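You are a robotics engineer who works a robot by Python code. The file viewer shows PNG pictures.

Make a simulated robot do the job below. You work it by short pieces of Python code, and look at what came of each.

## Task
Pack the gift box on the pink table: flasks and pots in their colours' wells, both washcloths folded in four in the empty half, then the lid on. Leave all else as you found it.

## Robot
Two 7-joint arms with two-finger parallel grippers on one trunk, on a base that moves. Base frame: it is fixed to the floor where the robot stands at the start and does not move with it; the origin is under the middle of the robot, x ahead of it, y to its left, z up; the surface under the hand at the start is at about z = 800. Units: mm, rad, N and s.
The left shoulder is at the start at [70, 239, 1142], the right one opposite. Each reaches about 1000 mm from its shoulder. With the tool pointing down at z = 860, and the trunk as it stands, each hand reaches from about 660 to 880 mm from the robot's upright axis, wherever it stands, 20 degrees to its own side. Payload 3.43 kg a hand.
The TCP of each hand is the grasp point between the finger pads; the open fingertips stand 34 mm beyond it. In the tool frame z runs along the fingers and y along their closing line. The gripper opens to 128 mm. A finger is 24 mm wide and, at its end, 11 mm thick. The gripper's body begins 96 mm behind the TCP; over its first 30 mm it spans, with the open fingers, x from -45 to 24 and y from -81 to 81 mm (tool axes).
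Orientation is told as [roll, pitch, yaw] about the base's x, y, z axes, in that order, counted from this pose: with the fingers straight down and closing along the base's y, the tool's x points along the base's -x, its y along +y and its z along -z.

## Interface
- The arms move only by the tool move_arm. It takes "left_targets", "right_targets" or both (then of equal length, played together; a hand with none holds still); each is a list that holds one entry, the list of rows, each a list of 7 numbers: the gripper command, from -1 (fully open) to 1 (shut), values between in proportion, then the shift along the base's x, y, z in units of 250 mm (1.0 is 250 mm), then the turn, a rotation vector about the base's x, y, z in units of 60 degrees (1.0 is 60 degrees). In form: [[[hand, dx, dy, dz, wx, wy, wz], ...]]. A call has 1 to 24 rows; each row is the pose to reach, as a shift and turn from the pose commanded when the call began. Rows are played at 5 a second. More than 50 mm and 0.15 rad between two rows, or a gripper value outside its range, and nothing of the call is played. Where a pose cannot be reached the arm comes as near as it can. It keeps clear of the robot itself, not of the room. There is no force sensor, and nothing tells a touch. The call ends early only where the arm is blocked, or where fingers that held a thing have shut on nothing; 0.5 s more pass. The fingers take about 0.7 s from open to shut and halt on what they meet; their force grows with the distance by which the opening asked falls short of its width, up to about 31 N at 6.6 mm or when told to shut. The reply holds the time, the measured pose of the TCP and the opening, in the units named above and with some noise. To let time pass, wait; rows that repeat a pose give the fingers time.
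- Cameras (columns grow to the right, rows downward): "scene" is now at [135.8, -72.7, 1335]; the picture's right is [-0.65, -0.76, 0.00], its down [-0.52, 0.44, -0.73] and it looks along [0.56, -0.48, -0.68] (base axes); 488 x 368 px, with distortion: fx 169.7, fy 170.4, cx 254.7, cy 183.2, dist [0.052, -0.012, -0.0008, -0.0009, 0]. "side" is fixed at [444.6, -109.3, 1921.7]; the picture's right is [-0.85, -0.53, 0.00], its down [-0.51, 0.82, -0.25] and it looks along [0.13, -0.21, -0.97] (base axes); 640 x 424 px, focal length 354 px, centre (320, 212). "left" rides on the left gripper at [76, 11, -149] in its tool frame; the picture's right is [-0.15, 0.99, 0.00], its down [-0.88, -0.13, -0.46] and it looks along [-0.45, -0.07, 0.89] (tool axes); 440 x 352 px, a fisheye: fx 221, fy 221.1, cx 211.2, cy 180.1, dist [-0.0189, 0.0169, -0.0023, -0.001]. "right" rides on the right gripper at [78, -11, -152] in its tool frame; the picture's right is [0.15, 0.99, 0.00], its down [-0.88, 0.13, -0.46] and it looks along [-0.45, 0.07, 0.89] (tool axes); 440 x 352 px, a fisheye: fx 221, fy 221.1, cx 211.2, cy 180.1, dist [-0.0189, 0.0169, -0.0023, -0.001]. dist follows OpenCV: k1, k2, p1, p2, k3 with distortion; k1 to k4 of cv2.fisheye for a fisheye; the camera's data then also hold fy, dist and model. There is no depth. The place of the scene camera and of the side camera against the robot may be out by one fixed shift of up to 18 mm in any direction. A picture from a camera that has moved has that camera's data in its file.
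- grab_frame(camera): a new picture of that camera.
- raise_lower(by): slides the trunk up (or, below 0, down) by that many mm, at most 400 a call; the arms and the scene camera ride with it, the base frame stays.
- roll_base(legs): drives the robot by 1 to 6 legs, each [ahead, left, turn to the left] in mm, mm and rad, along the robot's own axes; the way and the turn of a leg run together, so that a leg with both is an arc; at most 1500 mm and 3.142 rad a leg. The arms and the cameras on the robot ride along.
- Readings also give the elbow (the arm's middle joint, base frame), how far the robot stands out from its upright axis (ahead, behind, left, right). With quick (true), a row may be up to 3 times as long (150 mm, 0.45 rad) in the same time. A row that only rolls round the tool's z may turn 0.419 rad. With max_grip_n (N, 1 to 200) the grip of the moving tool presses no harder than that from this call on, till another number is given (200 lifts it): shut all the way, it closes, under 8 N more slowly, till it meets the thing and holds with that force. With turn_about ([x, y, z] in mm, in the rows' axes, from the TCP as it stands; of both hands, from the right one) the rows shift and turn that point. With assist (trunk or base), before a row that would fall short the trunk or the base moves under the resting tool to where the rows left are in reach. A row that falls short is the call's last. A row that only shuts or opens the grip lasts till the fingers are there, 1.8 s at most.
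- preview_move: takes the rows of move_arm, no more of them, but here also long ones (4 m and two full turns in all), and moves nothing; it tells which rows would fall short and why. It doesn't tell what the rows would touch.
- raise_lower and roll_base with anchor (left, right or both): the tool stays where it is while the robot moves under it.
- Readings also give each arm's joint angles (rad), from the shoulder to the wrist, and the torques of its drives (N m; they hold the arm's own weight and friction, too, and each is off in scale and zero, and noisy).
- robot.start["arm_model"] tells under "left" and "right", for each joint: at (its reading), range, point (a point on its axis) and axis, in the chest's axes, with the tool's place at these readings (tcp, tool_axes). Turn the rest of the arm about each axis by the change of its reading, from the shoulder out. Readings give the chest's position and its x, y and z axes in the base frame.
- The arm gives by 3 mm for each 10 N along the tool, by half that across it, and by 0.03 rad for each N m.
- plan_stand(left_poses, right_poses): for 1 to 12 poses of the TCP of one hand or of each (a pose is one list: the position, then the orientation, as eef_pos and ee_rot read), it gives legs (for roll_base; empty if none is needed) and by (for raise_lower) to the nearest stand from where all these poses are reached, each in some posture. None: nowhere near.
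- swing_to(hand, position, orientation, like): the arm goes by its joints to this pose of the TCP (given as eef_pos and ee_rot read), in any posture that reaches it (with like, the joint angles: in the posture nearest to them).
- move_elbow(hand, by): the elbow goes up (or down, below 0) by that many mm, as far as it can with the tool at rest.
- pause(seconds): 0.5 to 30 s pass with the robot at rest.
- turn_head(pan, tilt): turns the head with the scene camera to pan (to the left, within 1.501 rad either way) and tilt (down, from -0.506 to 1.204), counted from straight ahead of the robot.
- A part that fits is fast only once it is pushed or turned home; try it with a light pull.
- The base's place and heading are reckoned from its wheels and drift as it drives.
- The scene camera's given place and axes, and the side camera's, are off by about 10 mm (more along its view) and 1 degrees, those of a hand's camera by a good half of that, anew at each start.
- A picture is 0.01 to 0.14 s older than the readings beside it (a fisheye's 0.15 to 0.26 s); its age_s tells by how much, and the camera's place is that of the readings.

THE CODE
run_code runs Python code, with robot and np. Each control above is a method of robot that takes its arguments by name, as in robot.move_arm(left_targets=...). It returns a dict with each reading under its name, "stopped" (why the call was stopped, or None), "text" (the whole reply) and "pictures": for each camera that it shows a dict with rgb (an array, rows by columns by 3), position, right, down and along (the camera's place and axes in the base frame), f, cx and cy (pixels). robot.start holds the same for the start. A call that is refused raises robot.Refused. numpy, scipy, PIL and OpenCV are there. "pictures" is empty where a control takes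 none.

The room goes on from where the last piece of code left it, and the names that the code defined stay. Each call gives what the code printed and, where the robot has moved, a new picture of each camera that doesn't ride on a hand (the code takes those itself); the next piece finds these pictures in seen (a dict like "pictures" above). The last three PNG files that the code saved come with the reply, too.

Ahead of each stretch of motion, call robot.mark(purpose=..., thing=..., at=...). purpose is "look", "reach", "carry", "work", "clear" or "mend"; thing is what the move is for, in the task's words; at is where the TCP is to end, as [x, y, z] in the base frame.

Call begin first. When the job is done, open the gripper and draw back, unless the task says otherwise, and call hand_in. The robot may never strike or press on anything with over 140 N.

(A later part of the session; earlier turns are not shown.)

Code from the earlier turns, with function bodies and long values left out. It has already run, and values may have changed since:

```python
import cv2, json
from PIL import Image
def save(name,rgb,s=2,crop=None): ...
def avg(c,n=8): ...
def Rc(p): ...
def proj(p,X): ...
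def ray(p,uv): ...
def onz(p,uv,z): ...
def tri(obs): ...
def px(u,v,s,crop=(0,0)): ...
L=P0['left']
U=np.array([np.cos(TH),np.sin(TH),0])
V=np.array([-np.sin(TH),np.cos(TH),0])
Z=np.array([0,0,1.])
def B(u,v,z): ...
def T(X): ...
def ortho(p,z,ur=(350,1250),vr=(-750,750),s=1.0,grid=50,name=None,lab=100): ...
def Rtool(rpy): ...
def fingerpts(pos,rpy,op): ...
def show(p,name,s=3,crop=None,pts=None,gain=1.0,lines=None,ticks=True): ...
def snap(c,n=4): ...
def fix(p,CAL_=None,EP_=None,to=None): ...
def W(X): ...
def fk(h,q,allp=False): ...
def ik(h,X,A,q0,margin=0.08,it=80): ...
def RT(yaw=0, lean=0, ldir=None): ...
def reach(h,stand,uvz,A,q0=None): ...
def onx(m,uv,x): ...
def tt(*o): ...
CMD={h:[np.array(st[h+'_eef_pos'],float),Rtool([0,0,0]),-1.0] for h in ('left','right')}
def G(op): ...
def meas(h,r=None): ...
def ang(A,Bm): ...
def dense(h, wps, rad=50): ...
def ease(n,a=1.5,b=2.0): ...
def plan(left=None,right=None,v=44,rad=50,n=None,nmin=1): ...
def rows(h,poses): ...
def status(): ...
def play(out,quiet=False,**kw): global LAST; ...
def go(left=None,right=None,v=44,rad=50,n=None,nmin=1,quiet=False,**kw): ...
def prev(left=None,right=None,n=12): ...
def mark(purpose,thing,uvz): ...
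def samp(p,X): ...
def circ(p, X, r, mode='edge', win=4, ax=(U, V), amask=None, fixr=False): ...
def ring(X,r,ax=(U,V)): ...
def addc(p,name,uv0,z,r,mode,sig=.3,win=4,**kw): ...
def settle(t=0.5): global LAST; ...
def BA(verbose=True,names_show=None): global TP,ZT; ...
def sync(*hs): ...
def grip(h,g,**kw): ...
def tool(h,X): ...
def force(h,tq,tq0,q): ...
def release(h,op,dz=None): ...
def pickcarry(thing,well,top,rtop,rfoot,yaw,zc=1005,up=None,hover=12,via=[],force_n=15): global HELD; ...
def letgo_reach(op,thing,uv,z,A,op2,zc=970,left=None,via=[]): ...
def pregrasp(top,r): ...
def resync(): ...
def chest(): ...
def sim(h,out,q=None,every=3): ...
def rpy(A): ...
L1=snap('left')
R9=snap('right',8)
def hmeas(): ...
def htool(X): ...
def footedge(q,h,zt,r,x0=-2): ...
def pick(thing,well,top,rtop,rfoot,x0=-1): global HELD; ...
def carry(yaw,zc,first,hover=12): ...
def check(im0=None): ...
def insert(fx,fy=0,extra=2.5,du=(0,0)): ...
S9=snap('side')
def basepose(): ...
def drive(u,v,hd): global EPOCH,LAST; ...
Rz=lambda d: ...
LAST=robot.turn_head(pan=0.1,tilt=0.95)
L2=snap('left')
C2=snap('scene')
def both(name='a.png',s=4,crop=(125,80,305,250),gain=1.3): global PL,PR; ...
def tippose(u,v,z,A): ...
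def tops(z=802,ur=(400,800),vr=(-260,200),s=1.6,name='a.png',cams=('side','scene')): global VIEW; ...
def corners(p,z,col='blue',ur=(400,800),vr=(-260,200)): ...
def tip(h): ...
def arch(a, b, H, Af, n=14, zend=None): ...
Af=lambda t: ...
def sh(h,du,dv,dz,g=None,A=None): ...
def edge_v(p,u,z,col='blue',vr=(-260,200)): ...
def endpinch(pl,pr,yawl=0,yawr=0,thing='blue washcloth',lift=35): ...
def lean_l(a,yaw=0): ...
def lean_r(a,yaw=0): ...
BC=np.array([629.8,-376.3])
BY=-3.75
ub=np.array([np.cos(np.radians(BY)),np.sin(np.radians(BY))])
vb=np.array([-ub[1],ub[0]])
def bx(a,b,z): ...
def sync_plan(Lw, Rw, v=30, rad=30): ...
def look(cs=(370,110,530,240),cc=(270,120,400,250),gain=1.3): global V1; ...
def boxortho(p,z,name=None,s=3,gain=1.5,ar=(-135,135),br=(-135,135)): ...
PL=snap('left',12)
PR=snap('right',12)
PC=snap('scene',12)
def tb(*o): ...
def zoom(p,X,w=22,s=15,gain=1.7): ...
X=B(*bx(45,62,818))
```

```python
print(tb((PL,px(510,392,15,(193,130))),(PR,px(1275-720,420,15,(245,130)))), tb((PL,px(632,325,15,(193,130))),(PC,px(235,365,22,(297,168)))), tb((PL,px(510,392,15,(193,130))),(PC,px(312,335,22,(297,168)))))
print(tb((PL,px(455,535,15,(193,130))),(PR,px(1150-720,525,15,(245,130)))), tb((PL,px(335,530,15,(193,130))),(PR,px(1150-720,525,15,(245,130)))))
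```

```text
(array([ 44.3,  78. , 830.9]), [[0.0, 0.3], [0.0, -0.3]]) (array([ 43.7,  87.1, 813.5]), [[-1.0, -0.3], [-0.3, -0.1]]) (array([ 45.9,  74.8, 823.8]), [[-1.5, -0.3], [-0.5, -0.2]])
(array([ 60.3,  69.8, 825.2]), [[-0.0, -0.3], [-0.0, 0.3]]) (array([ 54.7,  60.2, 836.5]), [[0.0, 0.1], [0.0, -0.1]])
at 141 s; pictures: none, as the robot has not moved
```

```python
mark('mend','blue washcloth',bx(45,81,850)); sync()
A=RT(90+BY)
Lw=[tippose(*bx(45,82,925),A)+(G(22),),tippose(*bx(45,81,830),A),tippose(*bx(45,81,815),A)]
Rw=[tippose(*bx(15,-76,917),lean_r(29,BY))]*3
out=sync_plan(Lw,Rw,40); sim('left',out); play(out)
both('a.png',4)
```

```text
0 [ 653.2 -287.4  968.8] [1.43, -0.05, -1.59, 1.31, -1.67, 1.36, -1.79] 0.1 0.0 elbow [ 560.4   76.8 1221.4]
3 [ 659.3 -289.7  966.5] [1.43, -0.08, -1.6, 1.28, -1.69, 1.38, -1.44] 0.1 0.0 elbow [ 558.8   65.9 1222.6]
6 [ 665.4 -292.   964.3] [1.43, -0.11, -1.6, 1.23, -1.71, 1.41, -1.11] 0.0 0.0 elbow [ 556.3   52.  1223.2]
9 [ 671.6 -294.3  962.1] [1.43, -0.15, -1.6, 1.16, -1.71, 1.45, -0.79] 0.0 0.0 elbow [ 552.6   36.1 1222.8]
12 [ 677.7 -296.5  959.9] [1.43, -0.19, -1.59, 1.07, -1.71, 1.49, -0.49] 0.1 0.0 elbow [ 547.8   18.7 1221.8]
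15 [ 680.  -298.2  887.6] [1.33, -0.23, -1.65, 0.94, -1.76, 1.42, -0.42] 0.0 0.0 elbow [ 533.9    1.4 1180.9]
17 [ 680.  -298.4  849. ] [1.27, -0.25, -1.67, 0.87, -1.78, 1.37, -0.46] 0.1 0.0 elbow [ 524.6   -7.3 1159.6]
left uvz [ 680.7 -297.9  848.3] err [ 0.7  0.5 -0.7] rot err 0.004 open 22.2 q [1.279, -0.246, -1.682, 0.89, -1.77, 1.365, -0.447] tq [28.89, -6.72, 7.88, 0.3, 0.41, -0.08, -0.35]
right uvz [ 638.6 -469.2  947. ] err [-0.1  0.4  0.3] rot err 0.004 open 7.0 q [0.974, 1.1, -1.073, 1.67, 1.749, -1.293, 0.483] tq [17.37, 9.76, 10.82, 3.82, 0.5, 0.09, -0.01]
clock 145.5 chest [4.1, -123.8, 1282.7] stopped None
at 145 s; pictures: scene, side, a.png
```

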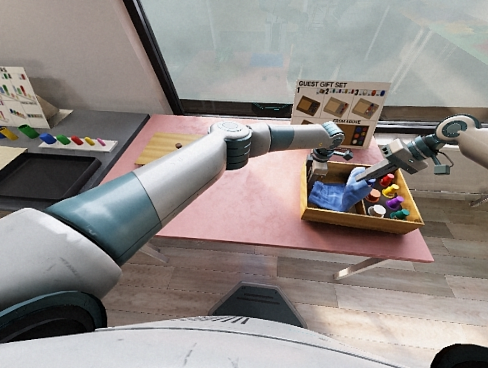

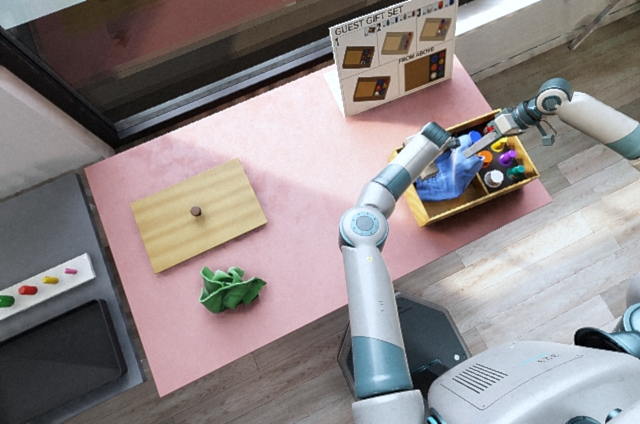

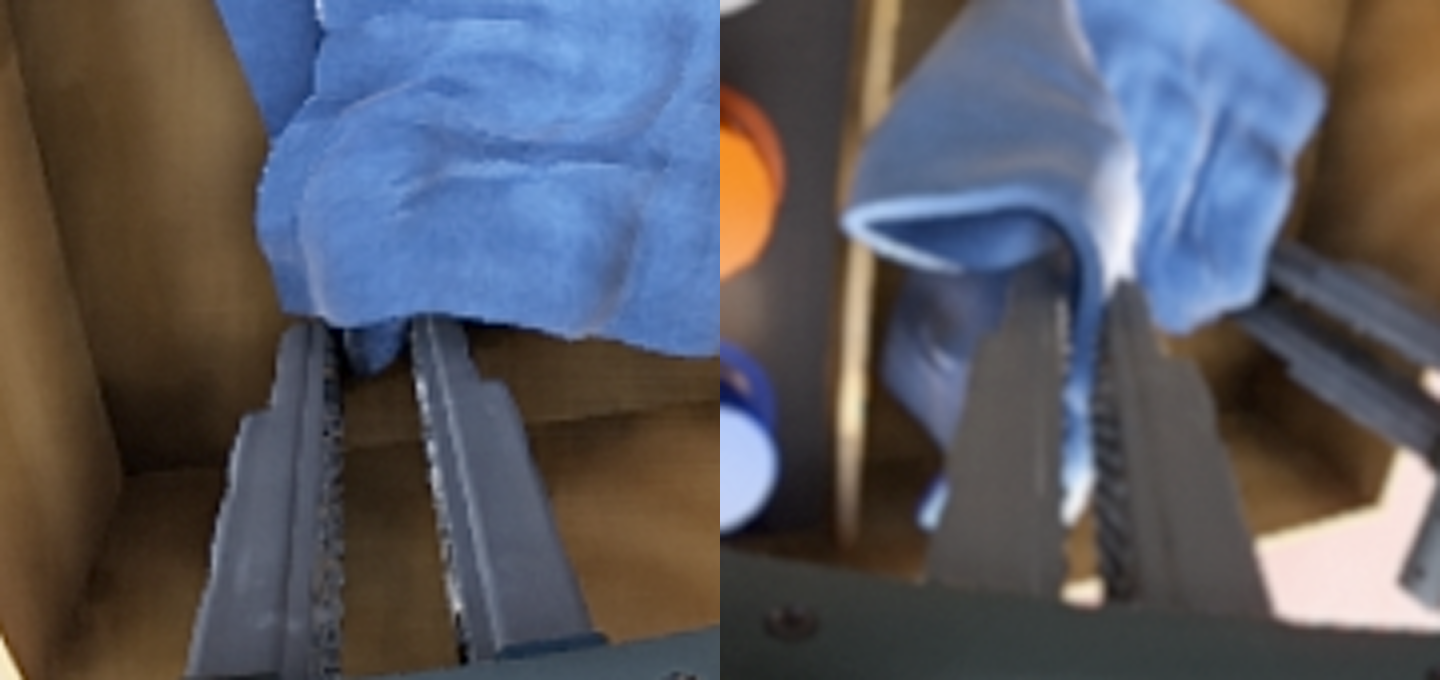

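```python
go(left=[tippose(*bx(46,80,809.5),A)],nmin=1); grip('left',1.0)
if LAST['left_opening']>1.2:
    go(left=[tippose(*bx(58,83,828),A),tippose(*bx(78,84,816),A)],v=12)
both('a.png',4)
```

```text
left uvz [ 681.1 -299.3  843.9] err [0.1 0.2 0.4] rot err 0.006 open 22.6 q [1.274, -0.255, -1.686, 0.871, -1.77, 1.36, -0.457] tq [28.03, -7.92, 8.06, 0.34, 0.23, -0.4, -0.4]
right uvz [ 638.5 -469.2  947.1] err [-0.2  0.4  0.4] rot err 0.004 open 7.0 q [0.974, 1.1, -1.073, 1.67, 1.749, -1.293, 0.483] tq [17.38, 10.15, 10.88, 3.62, 0.53, 0.08, -0.02]
clock 146.0 chest [3.9, -123.8, 1282.7] stopped None
left uvz [ 681.2 -299.2  843.3] err [ 0.3  0.3 -0.2] rot err 0.003 open 5.1 q [1.274, -0.255, -1.688, 0.873, -1.773, 1.358, -0.454] tq [28.55, -6.11, 7.66, 0.67, 0.13, 0.07, -0.19]
right uvz [ 638.6 -469.2  947. ] err [-0.1  0.4  0.3] rot err 0.004 open 7.0 q [0.974, 1.098, -1.073, 1.67, 1.749, -1.293, 0.483] tq [17.32, 10.23, 10.85, 3.88, 0.48, 0.06, -0.01]
clock 151.2 chest [3.9, -123.8, 1282.7] stopped None
left uvz [ 713.  -298.   849.8] err [-0.1 -0.4 -0.2] rot err 0.005 open 5.1 q [1.283, -0.312, -1.669, 0.682, -1.745, 1.354, -0.593] tq [29.82, -6.77, 6.29, 0.69, 0.13, 0.04, -0.15]
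right uvz [ 638.7 -469.2  947. ] err [-0.   0.3  0.3] rot err 0.004 open 7.0 q [0.974, 1.1, -1.073, 1.67, 1.749, -1.293, 0.483] tq [17.06, 10.08, 10.99, 3.94, 0.53, 0.08, -0.01]
clock 153.3 chest [4.0, -123.9, 1282.7] stopped None
at 153 s; pictures: scene, side, a.png
```

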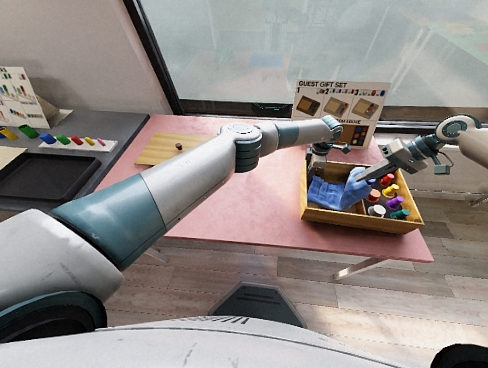

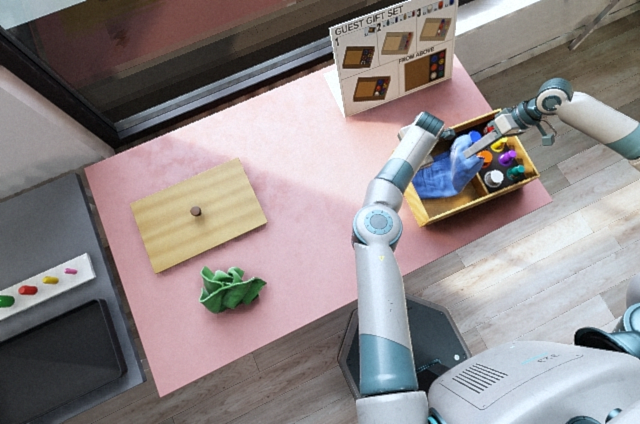

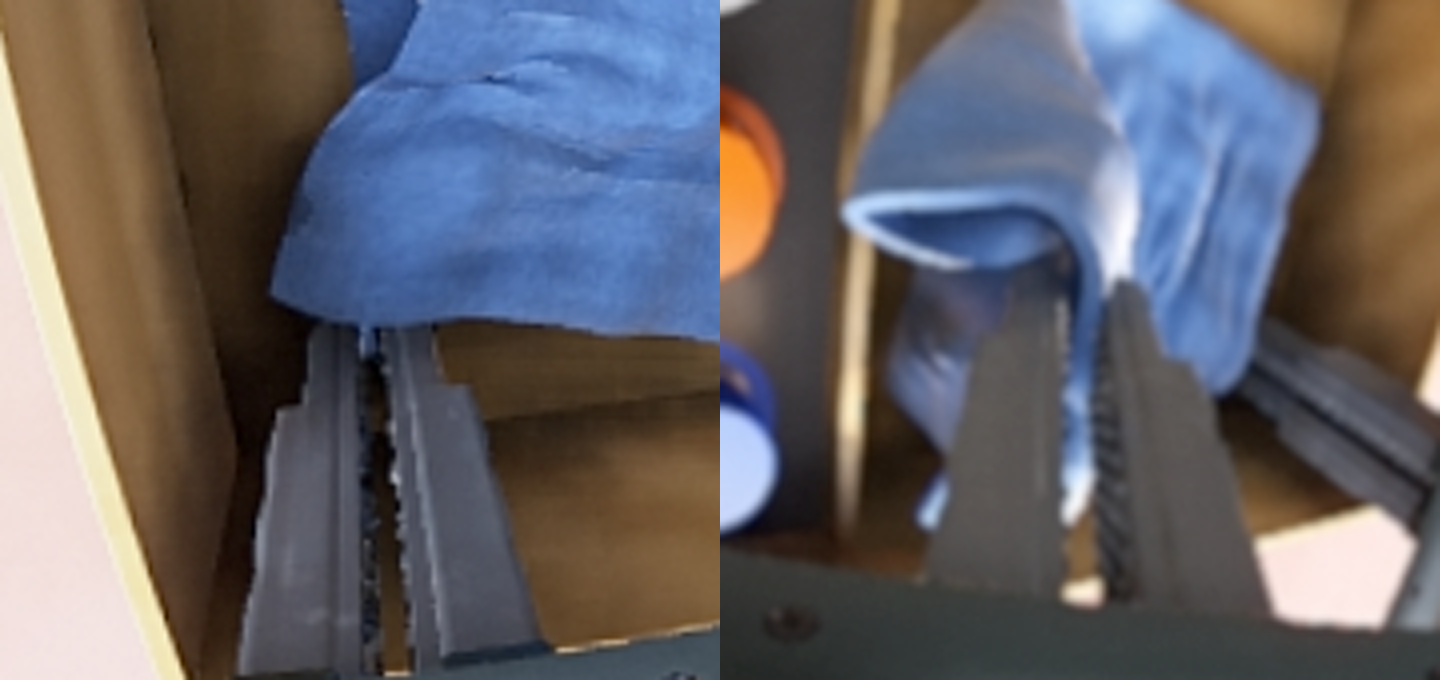

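```python
grip('left',G(24),quiet=True)
go(left=[tippose(*bx(78,84,915),A),tippose(*bx(50,110,940),RT(60))],v=40)
PL=snap('left'); PR=snap('right'); PC=snap('scene')
Image.fromarray(np.hstack([boxortho(PL,812,s=2.8),boxortho(PR,812,s=2.8)])).save('a.png')
show(PL,'b.png',4,(60,20,340,240),gain=1.6)
```

```text
left uvz [ 686.6 -270.2  973.8] err [-0.3 -0.4 -0.2] rot err 0.005 open 23.8 q [1.456, -0.126, -1.59, 1.14, -1.681, 1.515, -0.806] tq [29.82, -4.64, 9.74, 0.23, 0.25, -0.15, -0.39]
right uvz [ 638.6 -469.2  947. ] err [-0.1  0.4  0.3] rot err 0.004 open 7.0 q [0.976, 1.1, -1.073, 1.67, 1.751, -1.295, 0.483] tq [17.53, 10.32, 11.03, 3.79, 0.54, 0.1, -0.03]
clock 156.7 chest [4.3, -123.7, 1282.2] stopped None
at 158 s; pictures: scene, side, a.png, b.png
```

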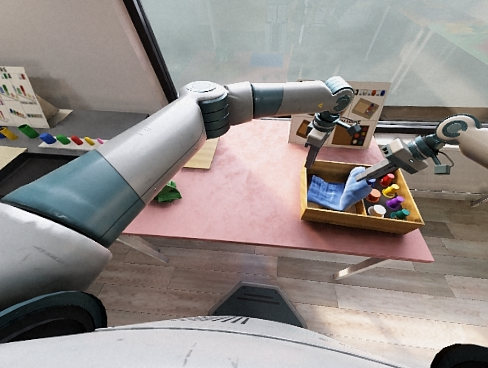

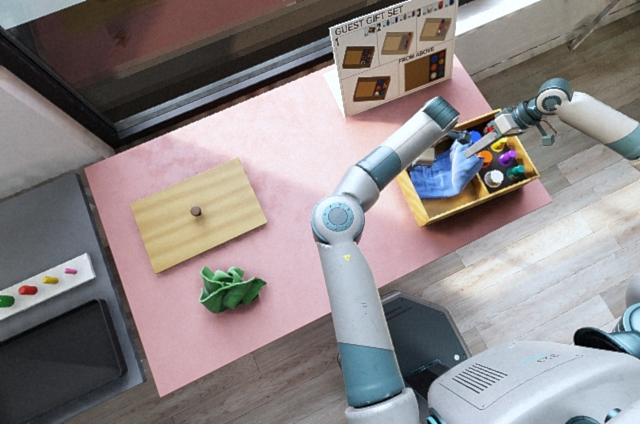

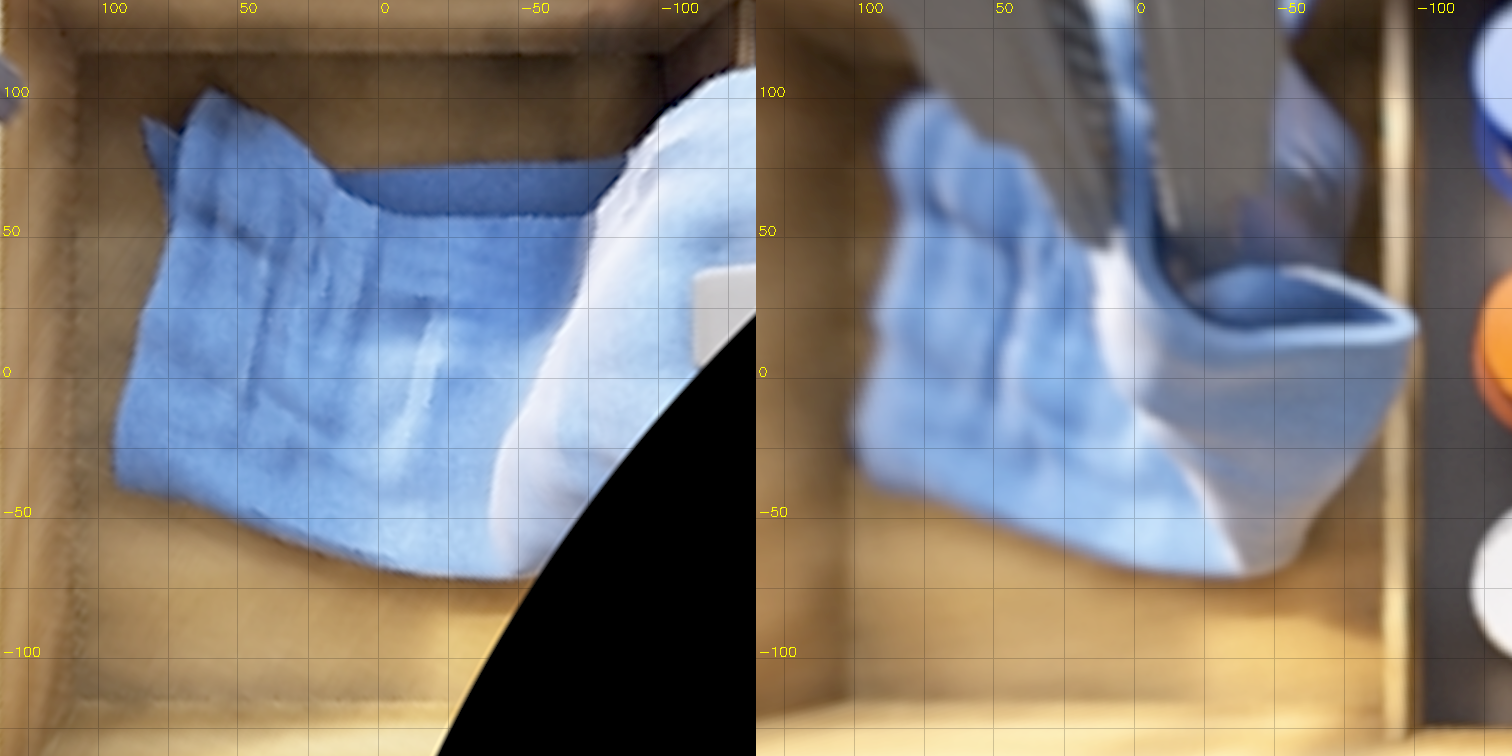

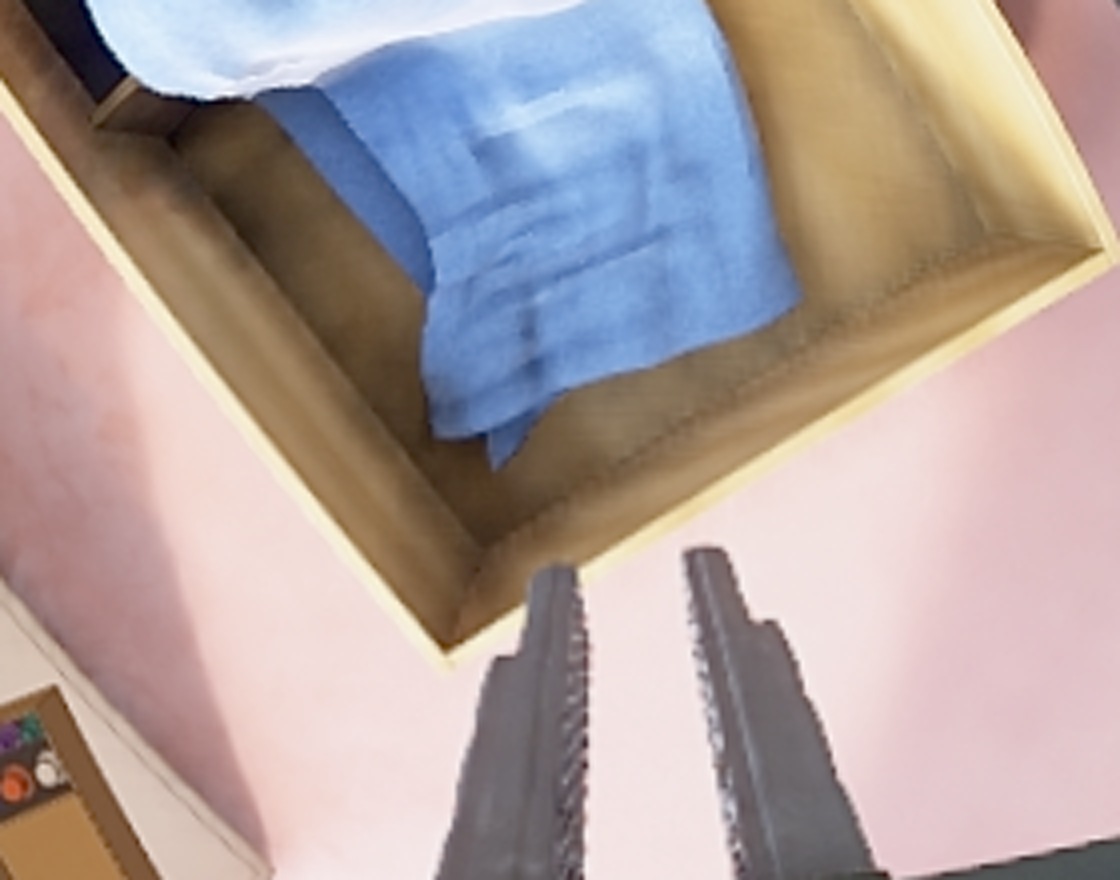

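```python
def epi(p,uv,q,zs=(795,800,820,840,860,880)): return [onz(fix(p),uv,z) for z in zs]
c9=(210,0); cL=(225,70)
for n,a,b in [('g1',(92,218),(117,324)),('g3',(935,822),(880,550)),('g4',(312,607),(350,545)),('g5',(698,1043),(762,772)),('turnL',(1163,665),(985,410)),('edgeA',(565,103),(440,140)),('B1',(152,332),(165,397)),('g5b',(850,985),(838,718)),('g3b',(895,700),(835,470))]:
    print(n,tt((fix(R9),px(*a,6,c9)),(fix(L2),px(*b,10,cL))))
def gv(p,s=3.2,z=815): return ortho(fix(p),z,(510,730),(240,480),s,25,None,50)
ims=[(255*(gv(p)/255.)**(1/1.4)).astype(np.uint8) for p in (R9,L2,L,S9)]
Image.fromarray(np.vstack([np.hstack(ims[:2]),np.hstack(ims[2:])])).save('a.png')
Cb=C2
Image.fromarray(np.hstack([show(C2,None,13,(128,165,188,210),gain=1.5),show(L1,None,9,(45,190,120,255),gain=1.5)])).save('b.png')
```

```text
g1 (array([566.6, 258.6, 807.5]), [[-0.1, 0.0], [0.0, -0.0]])
g3 (array([635.9, 436.4, 829.5]), [[0.2, 0.9], [-0.2, -0.4]])
g4 (array([628. , 308. , 802.9]), [[-0.0, -0.0], [0.0, 0.0]])
g5 (array([698.5, 412.5, 805.4]), [[-0.0, 0.8], [-0.1, -0.4]])
turnL (array([593.5, 444.3, 871.5]), [[0.7, 2.0], [-0.6, -0.8]])
edgeA (array([530.1, 333.2, 825. ]), [[2.2, 1.1], [-1.0, -0.2]])
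B1 (array([585.3, 269.4, 807.5]), [[-2.2, -0.2], [0.9, -0.2]])
g5b (array([670.7, 417.4, 843.2]), [[0.2, 2.8], [-0.4, -1.2]])
g3b (array([616.9, 429.5, 816.3]), [[0.8, 1.9], [-0.6, -0.8]])
at 158 s; pictures: a.png, b.png
```

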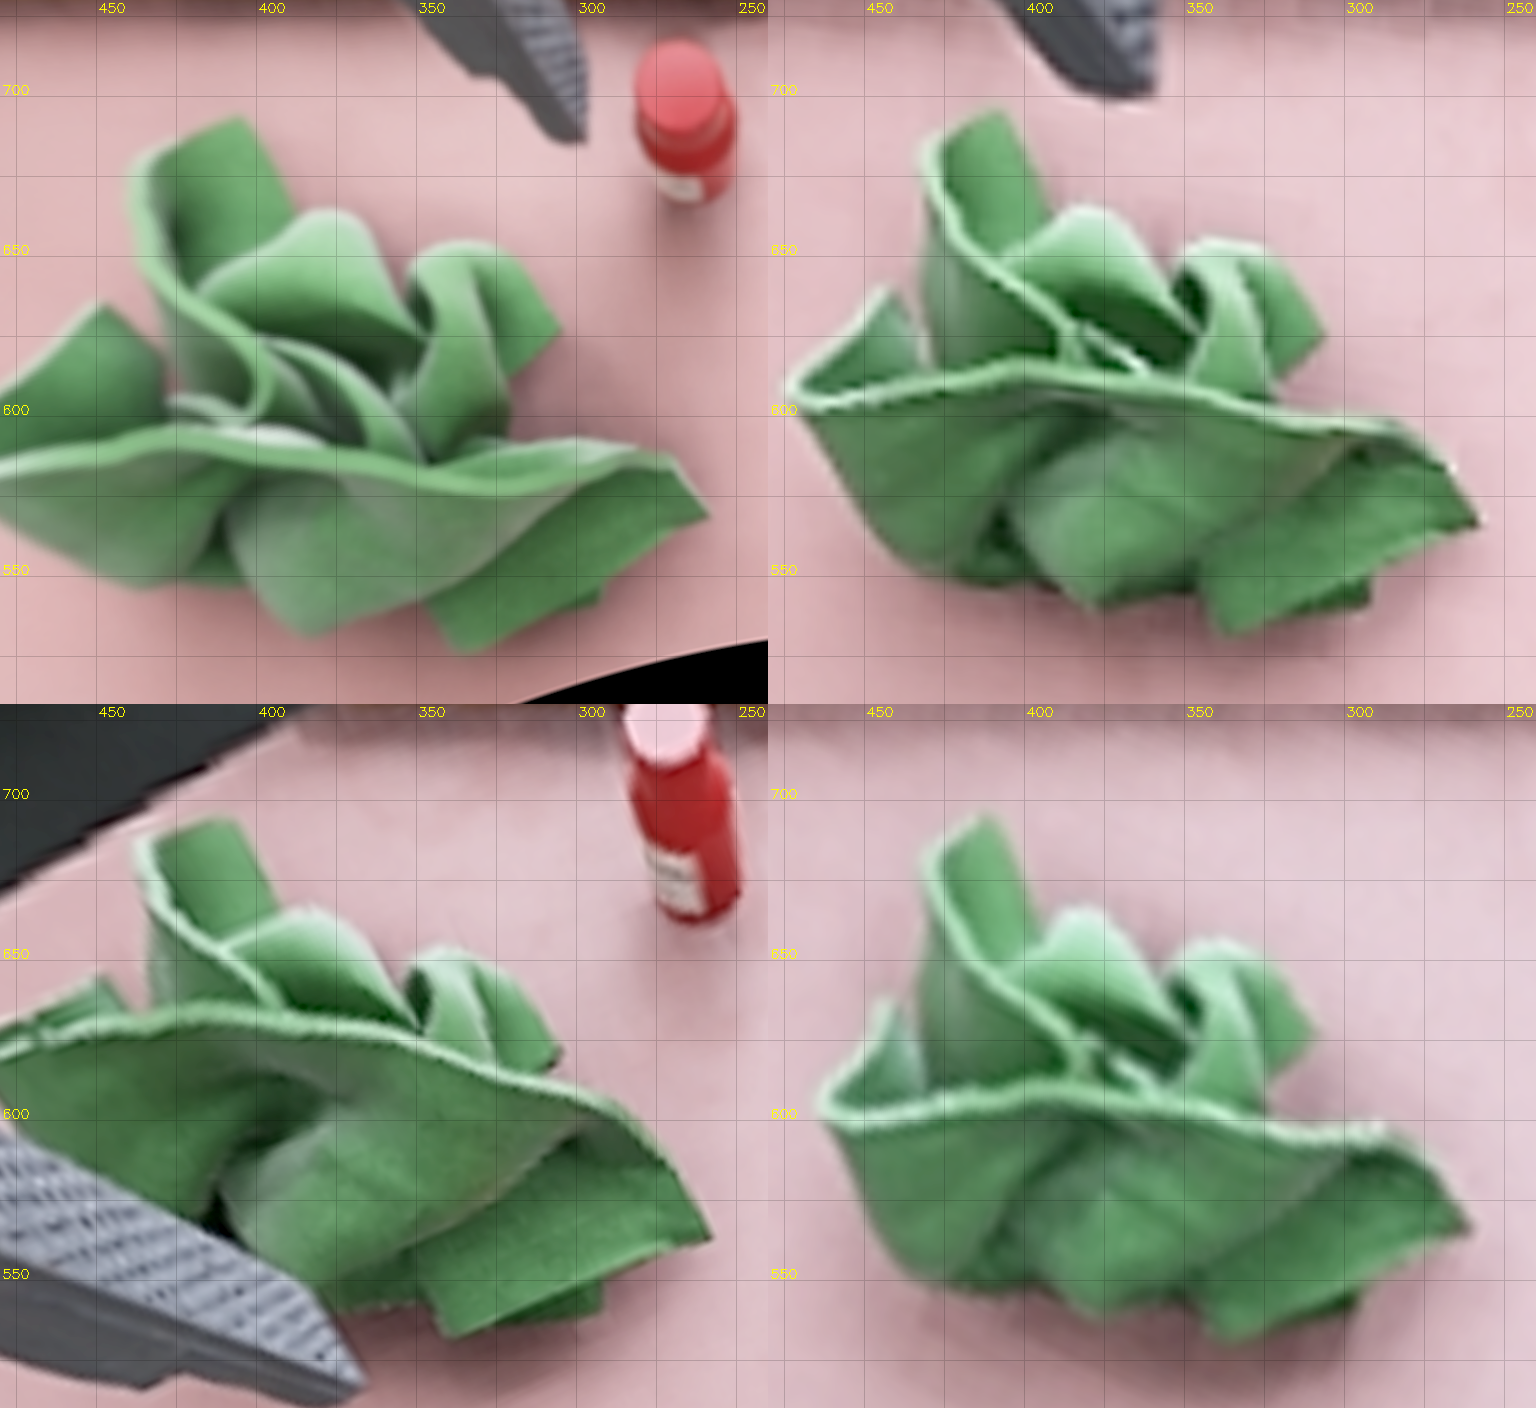

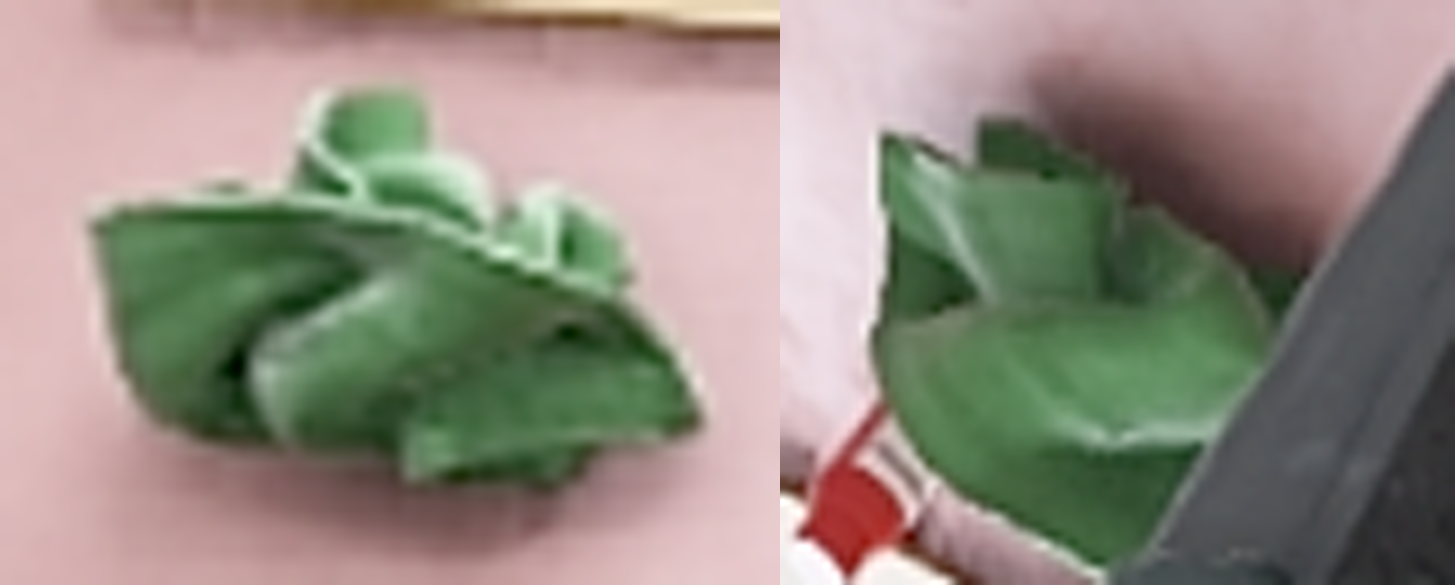

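```python
mark('work','blue washcloth',bx(36,50,860)); sync()
Y=BY-10
Lw=[((675,-110,990),RT(40),G(30)),((655,70,985),RT(20)),((640,200,975),RT(8)),((636,266,970),RT(0),G(30))]
Rw=[tippose(*bx(19,-58,916),lean_r(16,BY-2)),tippose(*bx(25,-22,903),lean_r(-6,BY-5)),tippose(*bx(31,14,878),lean_r(-22,BY-8)),tippose(*bx(35,36,850),lean_r(-22,Y))]
out=sync_plan(Lw,Rw,38); print(len(out['left'])); sim('right',out,every=4); play(out)
def lookR(z=825):
    global PR,PC,PS
    PR=snap('right'); PC=snap('scene'); PS=snap('side')
    show(PR,'a.png',4,(70,30,370,260),gain=1.4)
    Image.fromarray(np.hstack([boxortho(PC,z,s=2.8),boxortho(PS,z,s=2.8)])).save('b.png')
lookR()
```

```text
16
0 [ 639.  -467.3  947.1] [0.98, 1.09, -1.08, 1.66, 1.73, -1.3, 0.5] 0.1 0.0 elbow [ 320.6 -709.9 1170.5]
4 [ 644.3 -443.5  948.1] [1.08, 1.01, -1.16, 1.76, 1.52, -1.41, 0.76] 0.0 0.0 elbow [ 354.3 -691.6 1173.5]
8 [ 652.3 -404.   938.7] [1.18, 0.82, -1.29, 1.78, 1.29, -1.65, 1.05] 0.0 0.0 elbow [ 420.5 -638.2 1169.8]
12 [ 663.6 -355.   910.6] [1.22, 0.56, -1.44, 1.64, 1.15, -1.87, 1.23] 0.0 0.0 elbow [ 486.  -548.1 1155.3]
15 [ 670.1 -330.3  881.5] [1.19, 0.49, -1.46, 1.55, 1.12, -1.86, 1.27] 0.0 0.0 elbow [ 495.9 -517.9 1138.6]
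left uvz [636.6 266.4 969.4] err [ 0.6  0.4 -0.6] rot err 0.003 open 30.0 q [1.454, 1.051, -1.614, 1.861, -1.67, 1.447, -2.311] tq [22.0, -0.41, 10.53, 0.72, 0.17, -0.16, -0.35]
right uvz [ 670.1 -330.7  881.3] err [-0.  -0.4 -0.2] rot err 0.006 open 7.0 q [1.283, 0.497, -1.609, 1.562, 1.222, -1.765, 1.312] tq [24.46, 1.12, 9.99, 3.44, -0.15, -0.67, 0.02]
clock 162.7 chest [6.5, -120.2, 1281.8] stopped None
at 163 s; pictures: scene, side, a.png, b.png
```

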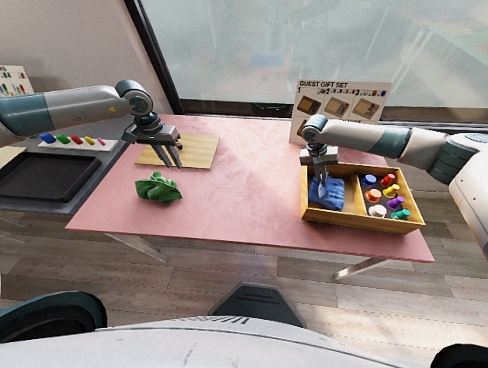

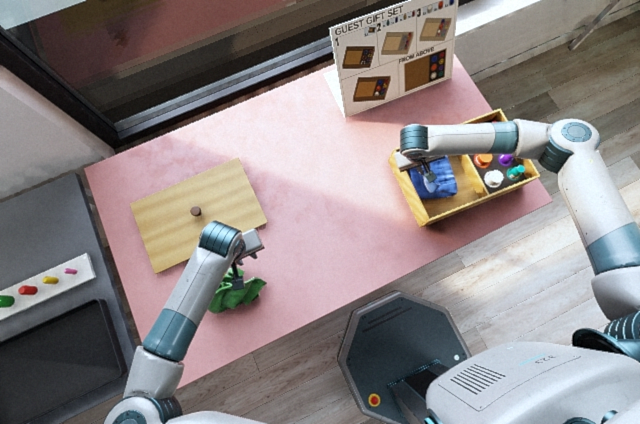

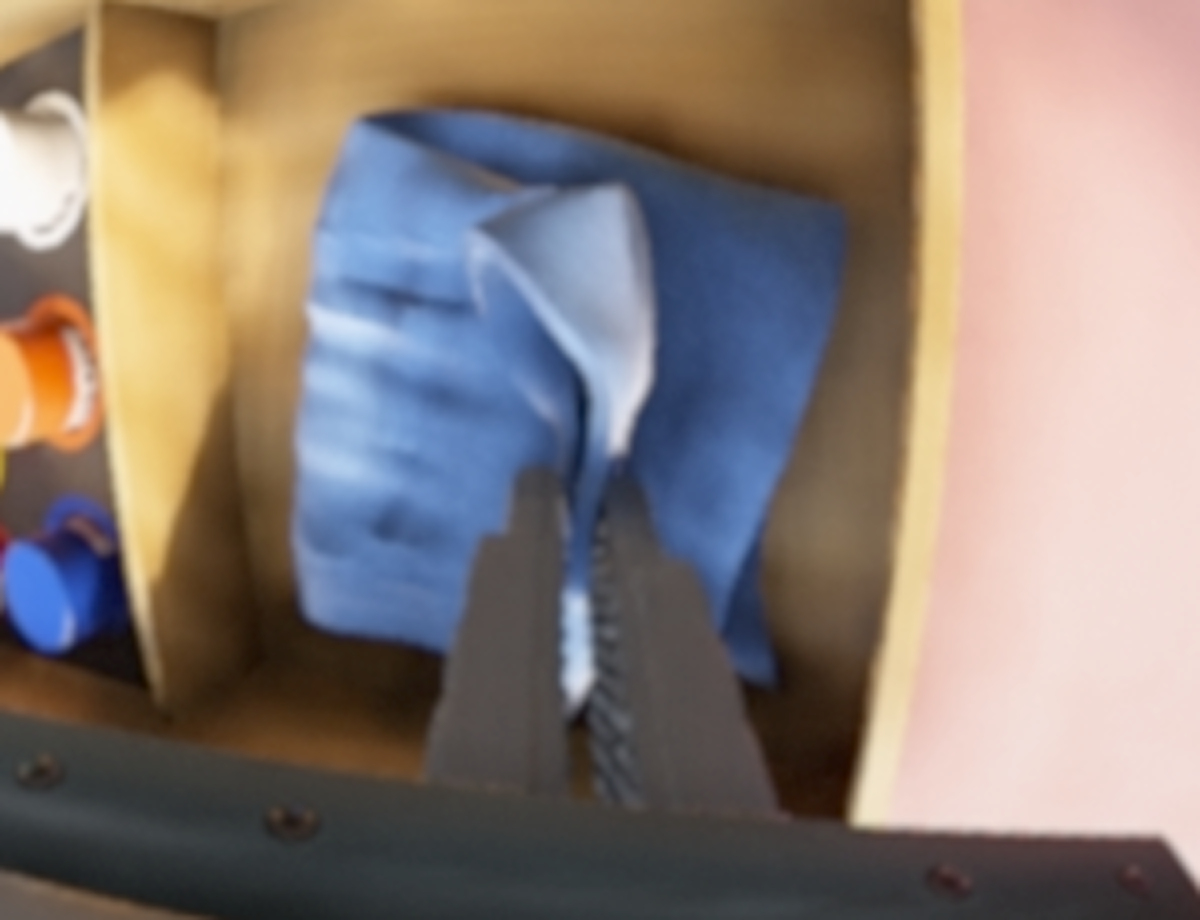

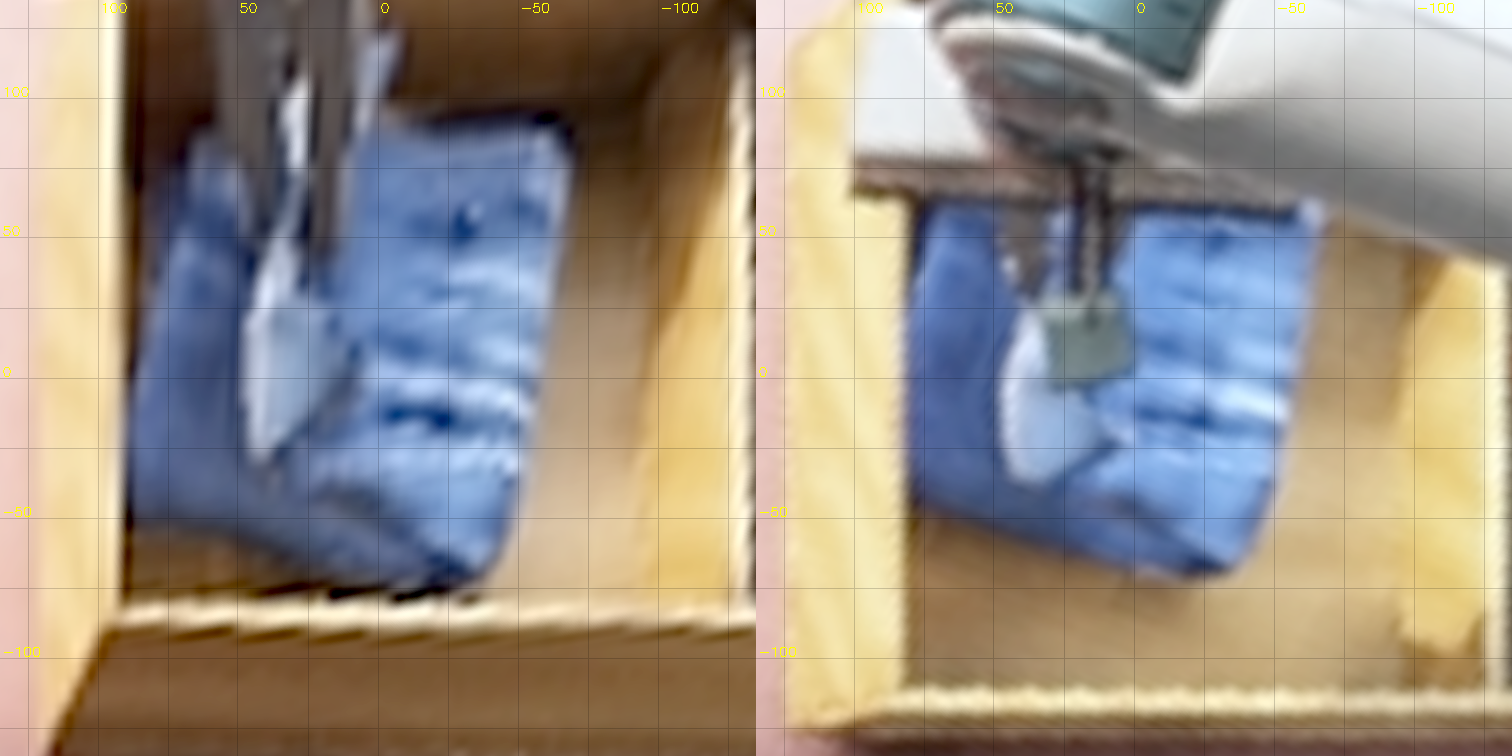

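```python
LAST=robot.pause(seconds=0.5) if False else LAST
print(tip('right'),T(CMD['right'][0]),LAST['right_opening'])
Y=BY-10
go(right=[tippose(*bx(35,43,834),lean_r(-21,Y))],nmin=2,quiet=True)
mark('clear','blue washcloth',bx(37,56,880))
go(right=[tippose(*bx(37,56,840),lean_r(-8,Y))+(G(40),)],nmin=3)
lookR()
```

```text
[ 667.  -343.   849.8] [ 670.1 -330.3  881.5] 7.0
left uvz [636.6 266.4 969.3] err [ 0.6  0.4 -0.7] rot err 0.003 open 30.0 q [1.454, 1.049, -1.614, 1.859, -1.67, 1.447, -2.311] tq [22.32, -0.24, 10.75, 0.44, 0.32, 0.05, -0.33]
right uvz [ 672.  -318.2  874.1] err [0.5 0.  0.4] rot err 0.004 open 40.2 q [1.227, 0.593, -1.511, 1.641, 1.232, -1.588, 1.276] tq [23.11, 2.34, 10.48, 4.14, 0.03, -0.3, -0.03]
clock 164.6 chest [6.6, -120.2, 1281.8] stopped None
at 165 s; pictures: scene, side, a.png, b.png
```

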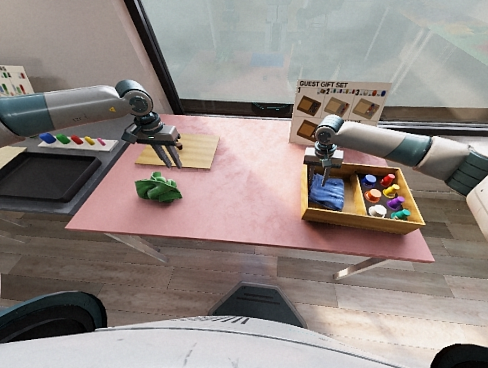

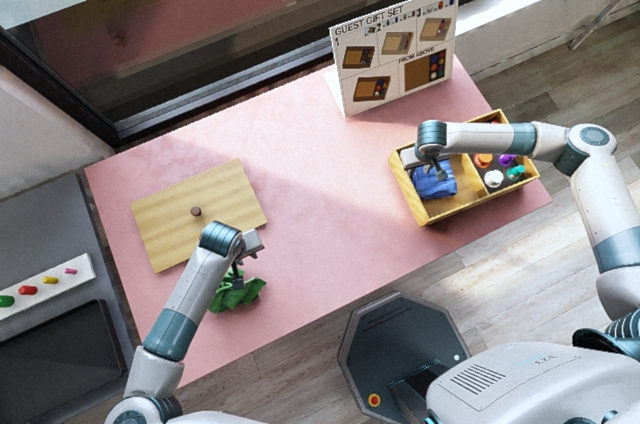

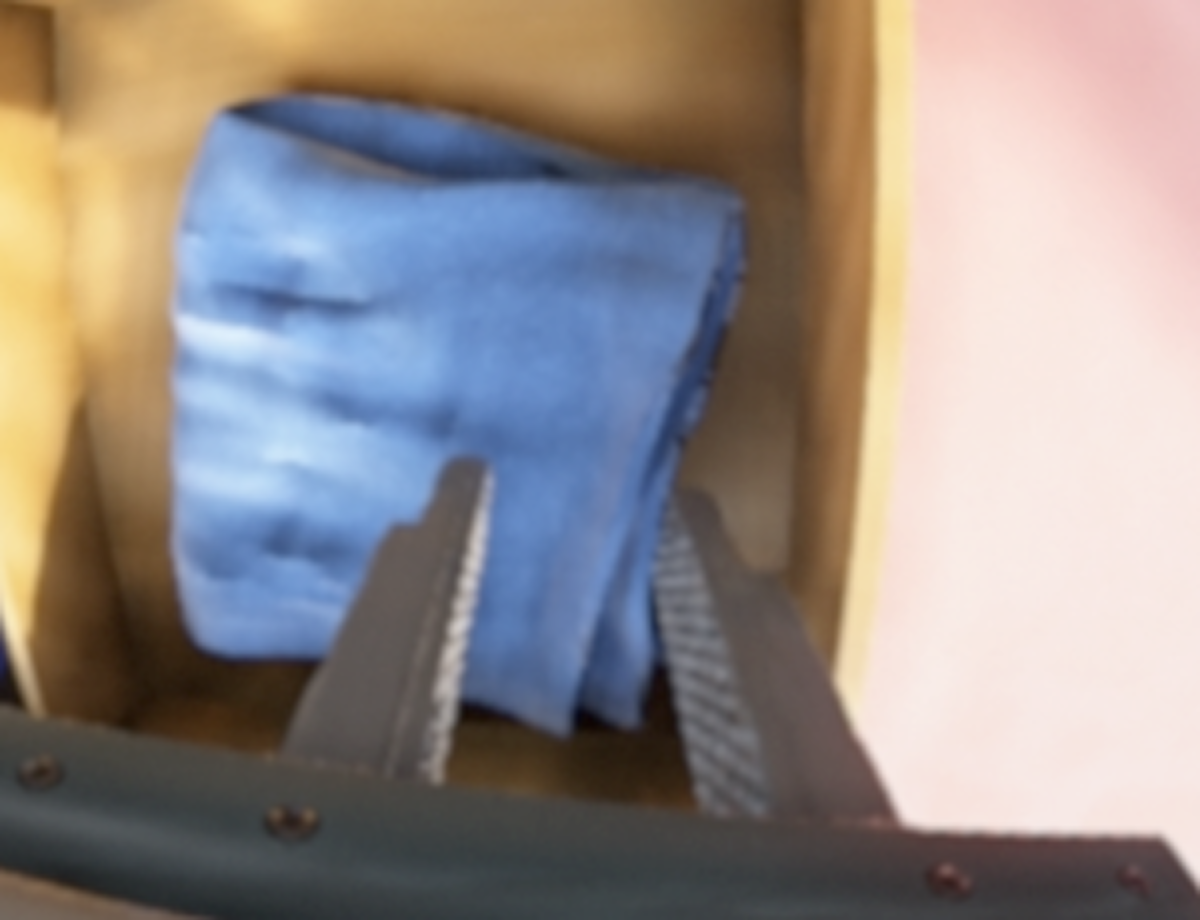

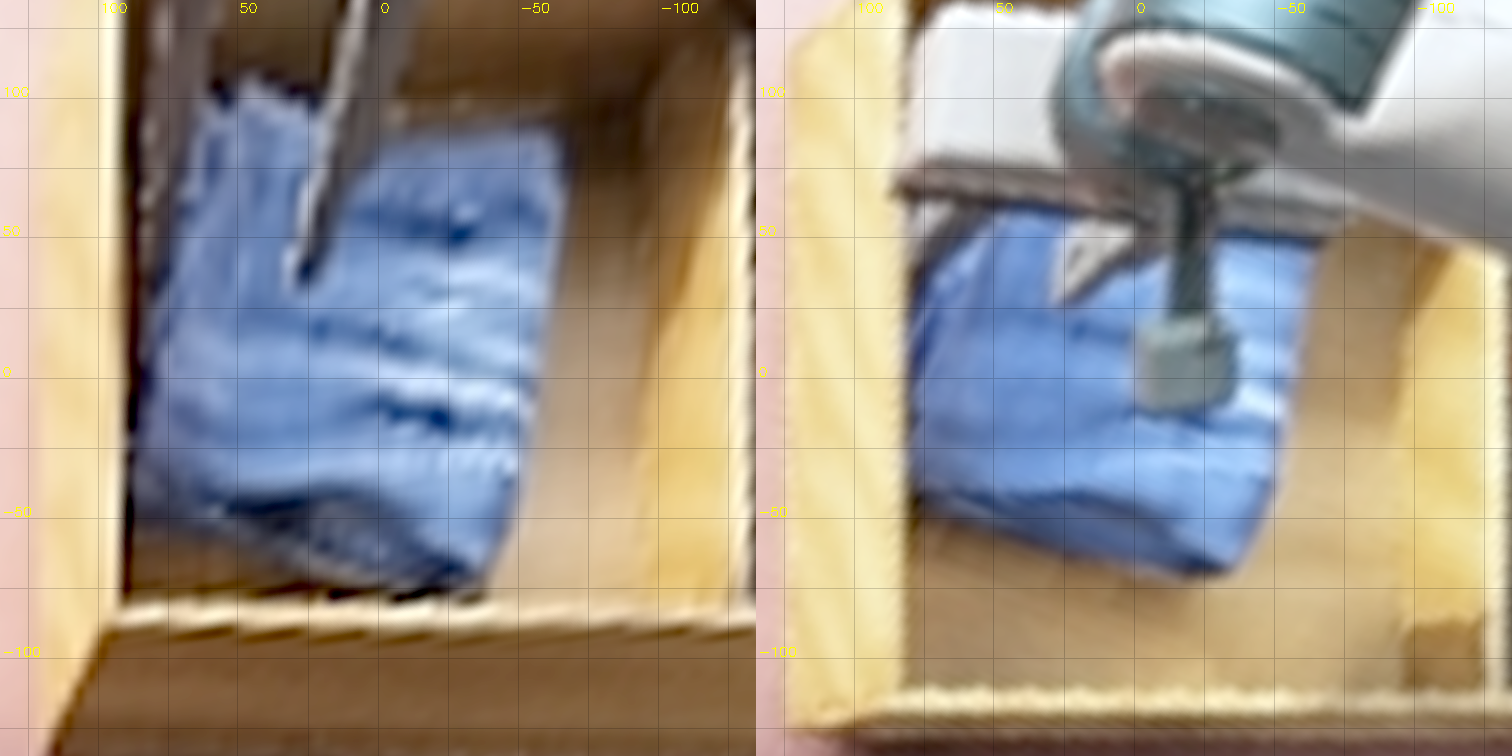

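```python
go(right=[tippose(*bx(37,56,905),lean_r(-6,Y)),tippose(*bx(37,70,932),lean_r(-3,-5))],v=35)
PR=snap('right'); PC=snap('scene'); PS=snap('side')
Image.fromarray(np.hstack([boxortho(PR,826,s=2.8),boxortho(PC,826,s=2.8)])).save('a.png')
show(PR,'b.png',5,(80,60,300,230),gain=1.4)
```

```text
left uvz [636.4 266.2 969.5] err [ 0.4  0.2 -0.5] rot err 0.003 open 30.0 q [1.454, 1.051, -1.614, 1.861, -1.672, 1.447, -2.309] tq [22.32, -0.91, 11.6, 1.18, 0.18, -0.09, -0.31]
right uvz [ 671.5 -307.3  965.8] err [ 0.1 -0.2 -0.2] rot err 0.005 open 40.2 q [1.337, 0.642, -1.44, 1.749, 1.363, -1.642, 1.157] tq [23.96, 0.88, 10.89, 3.1, -0.03, -0.34, 0.01]
clock 166.2 chest [6.4, -120.3, 1282.0] stopped None
at 166 s; pictures: scene, side, a.png, b.png
```

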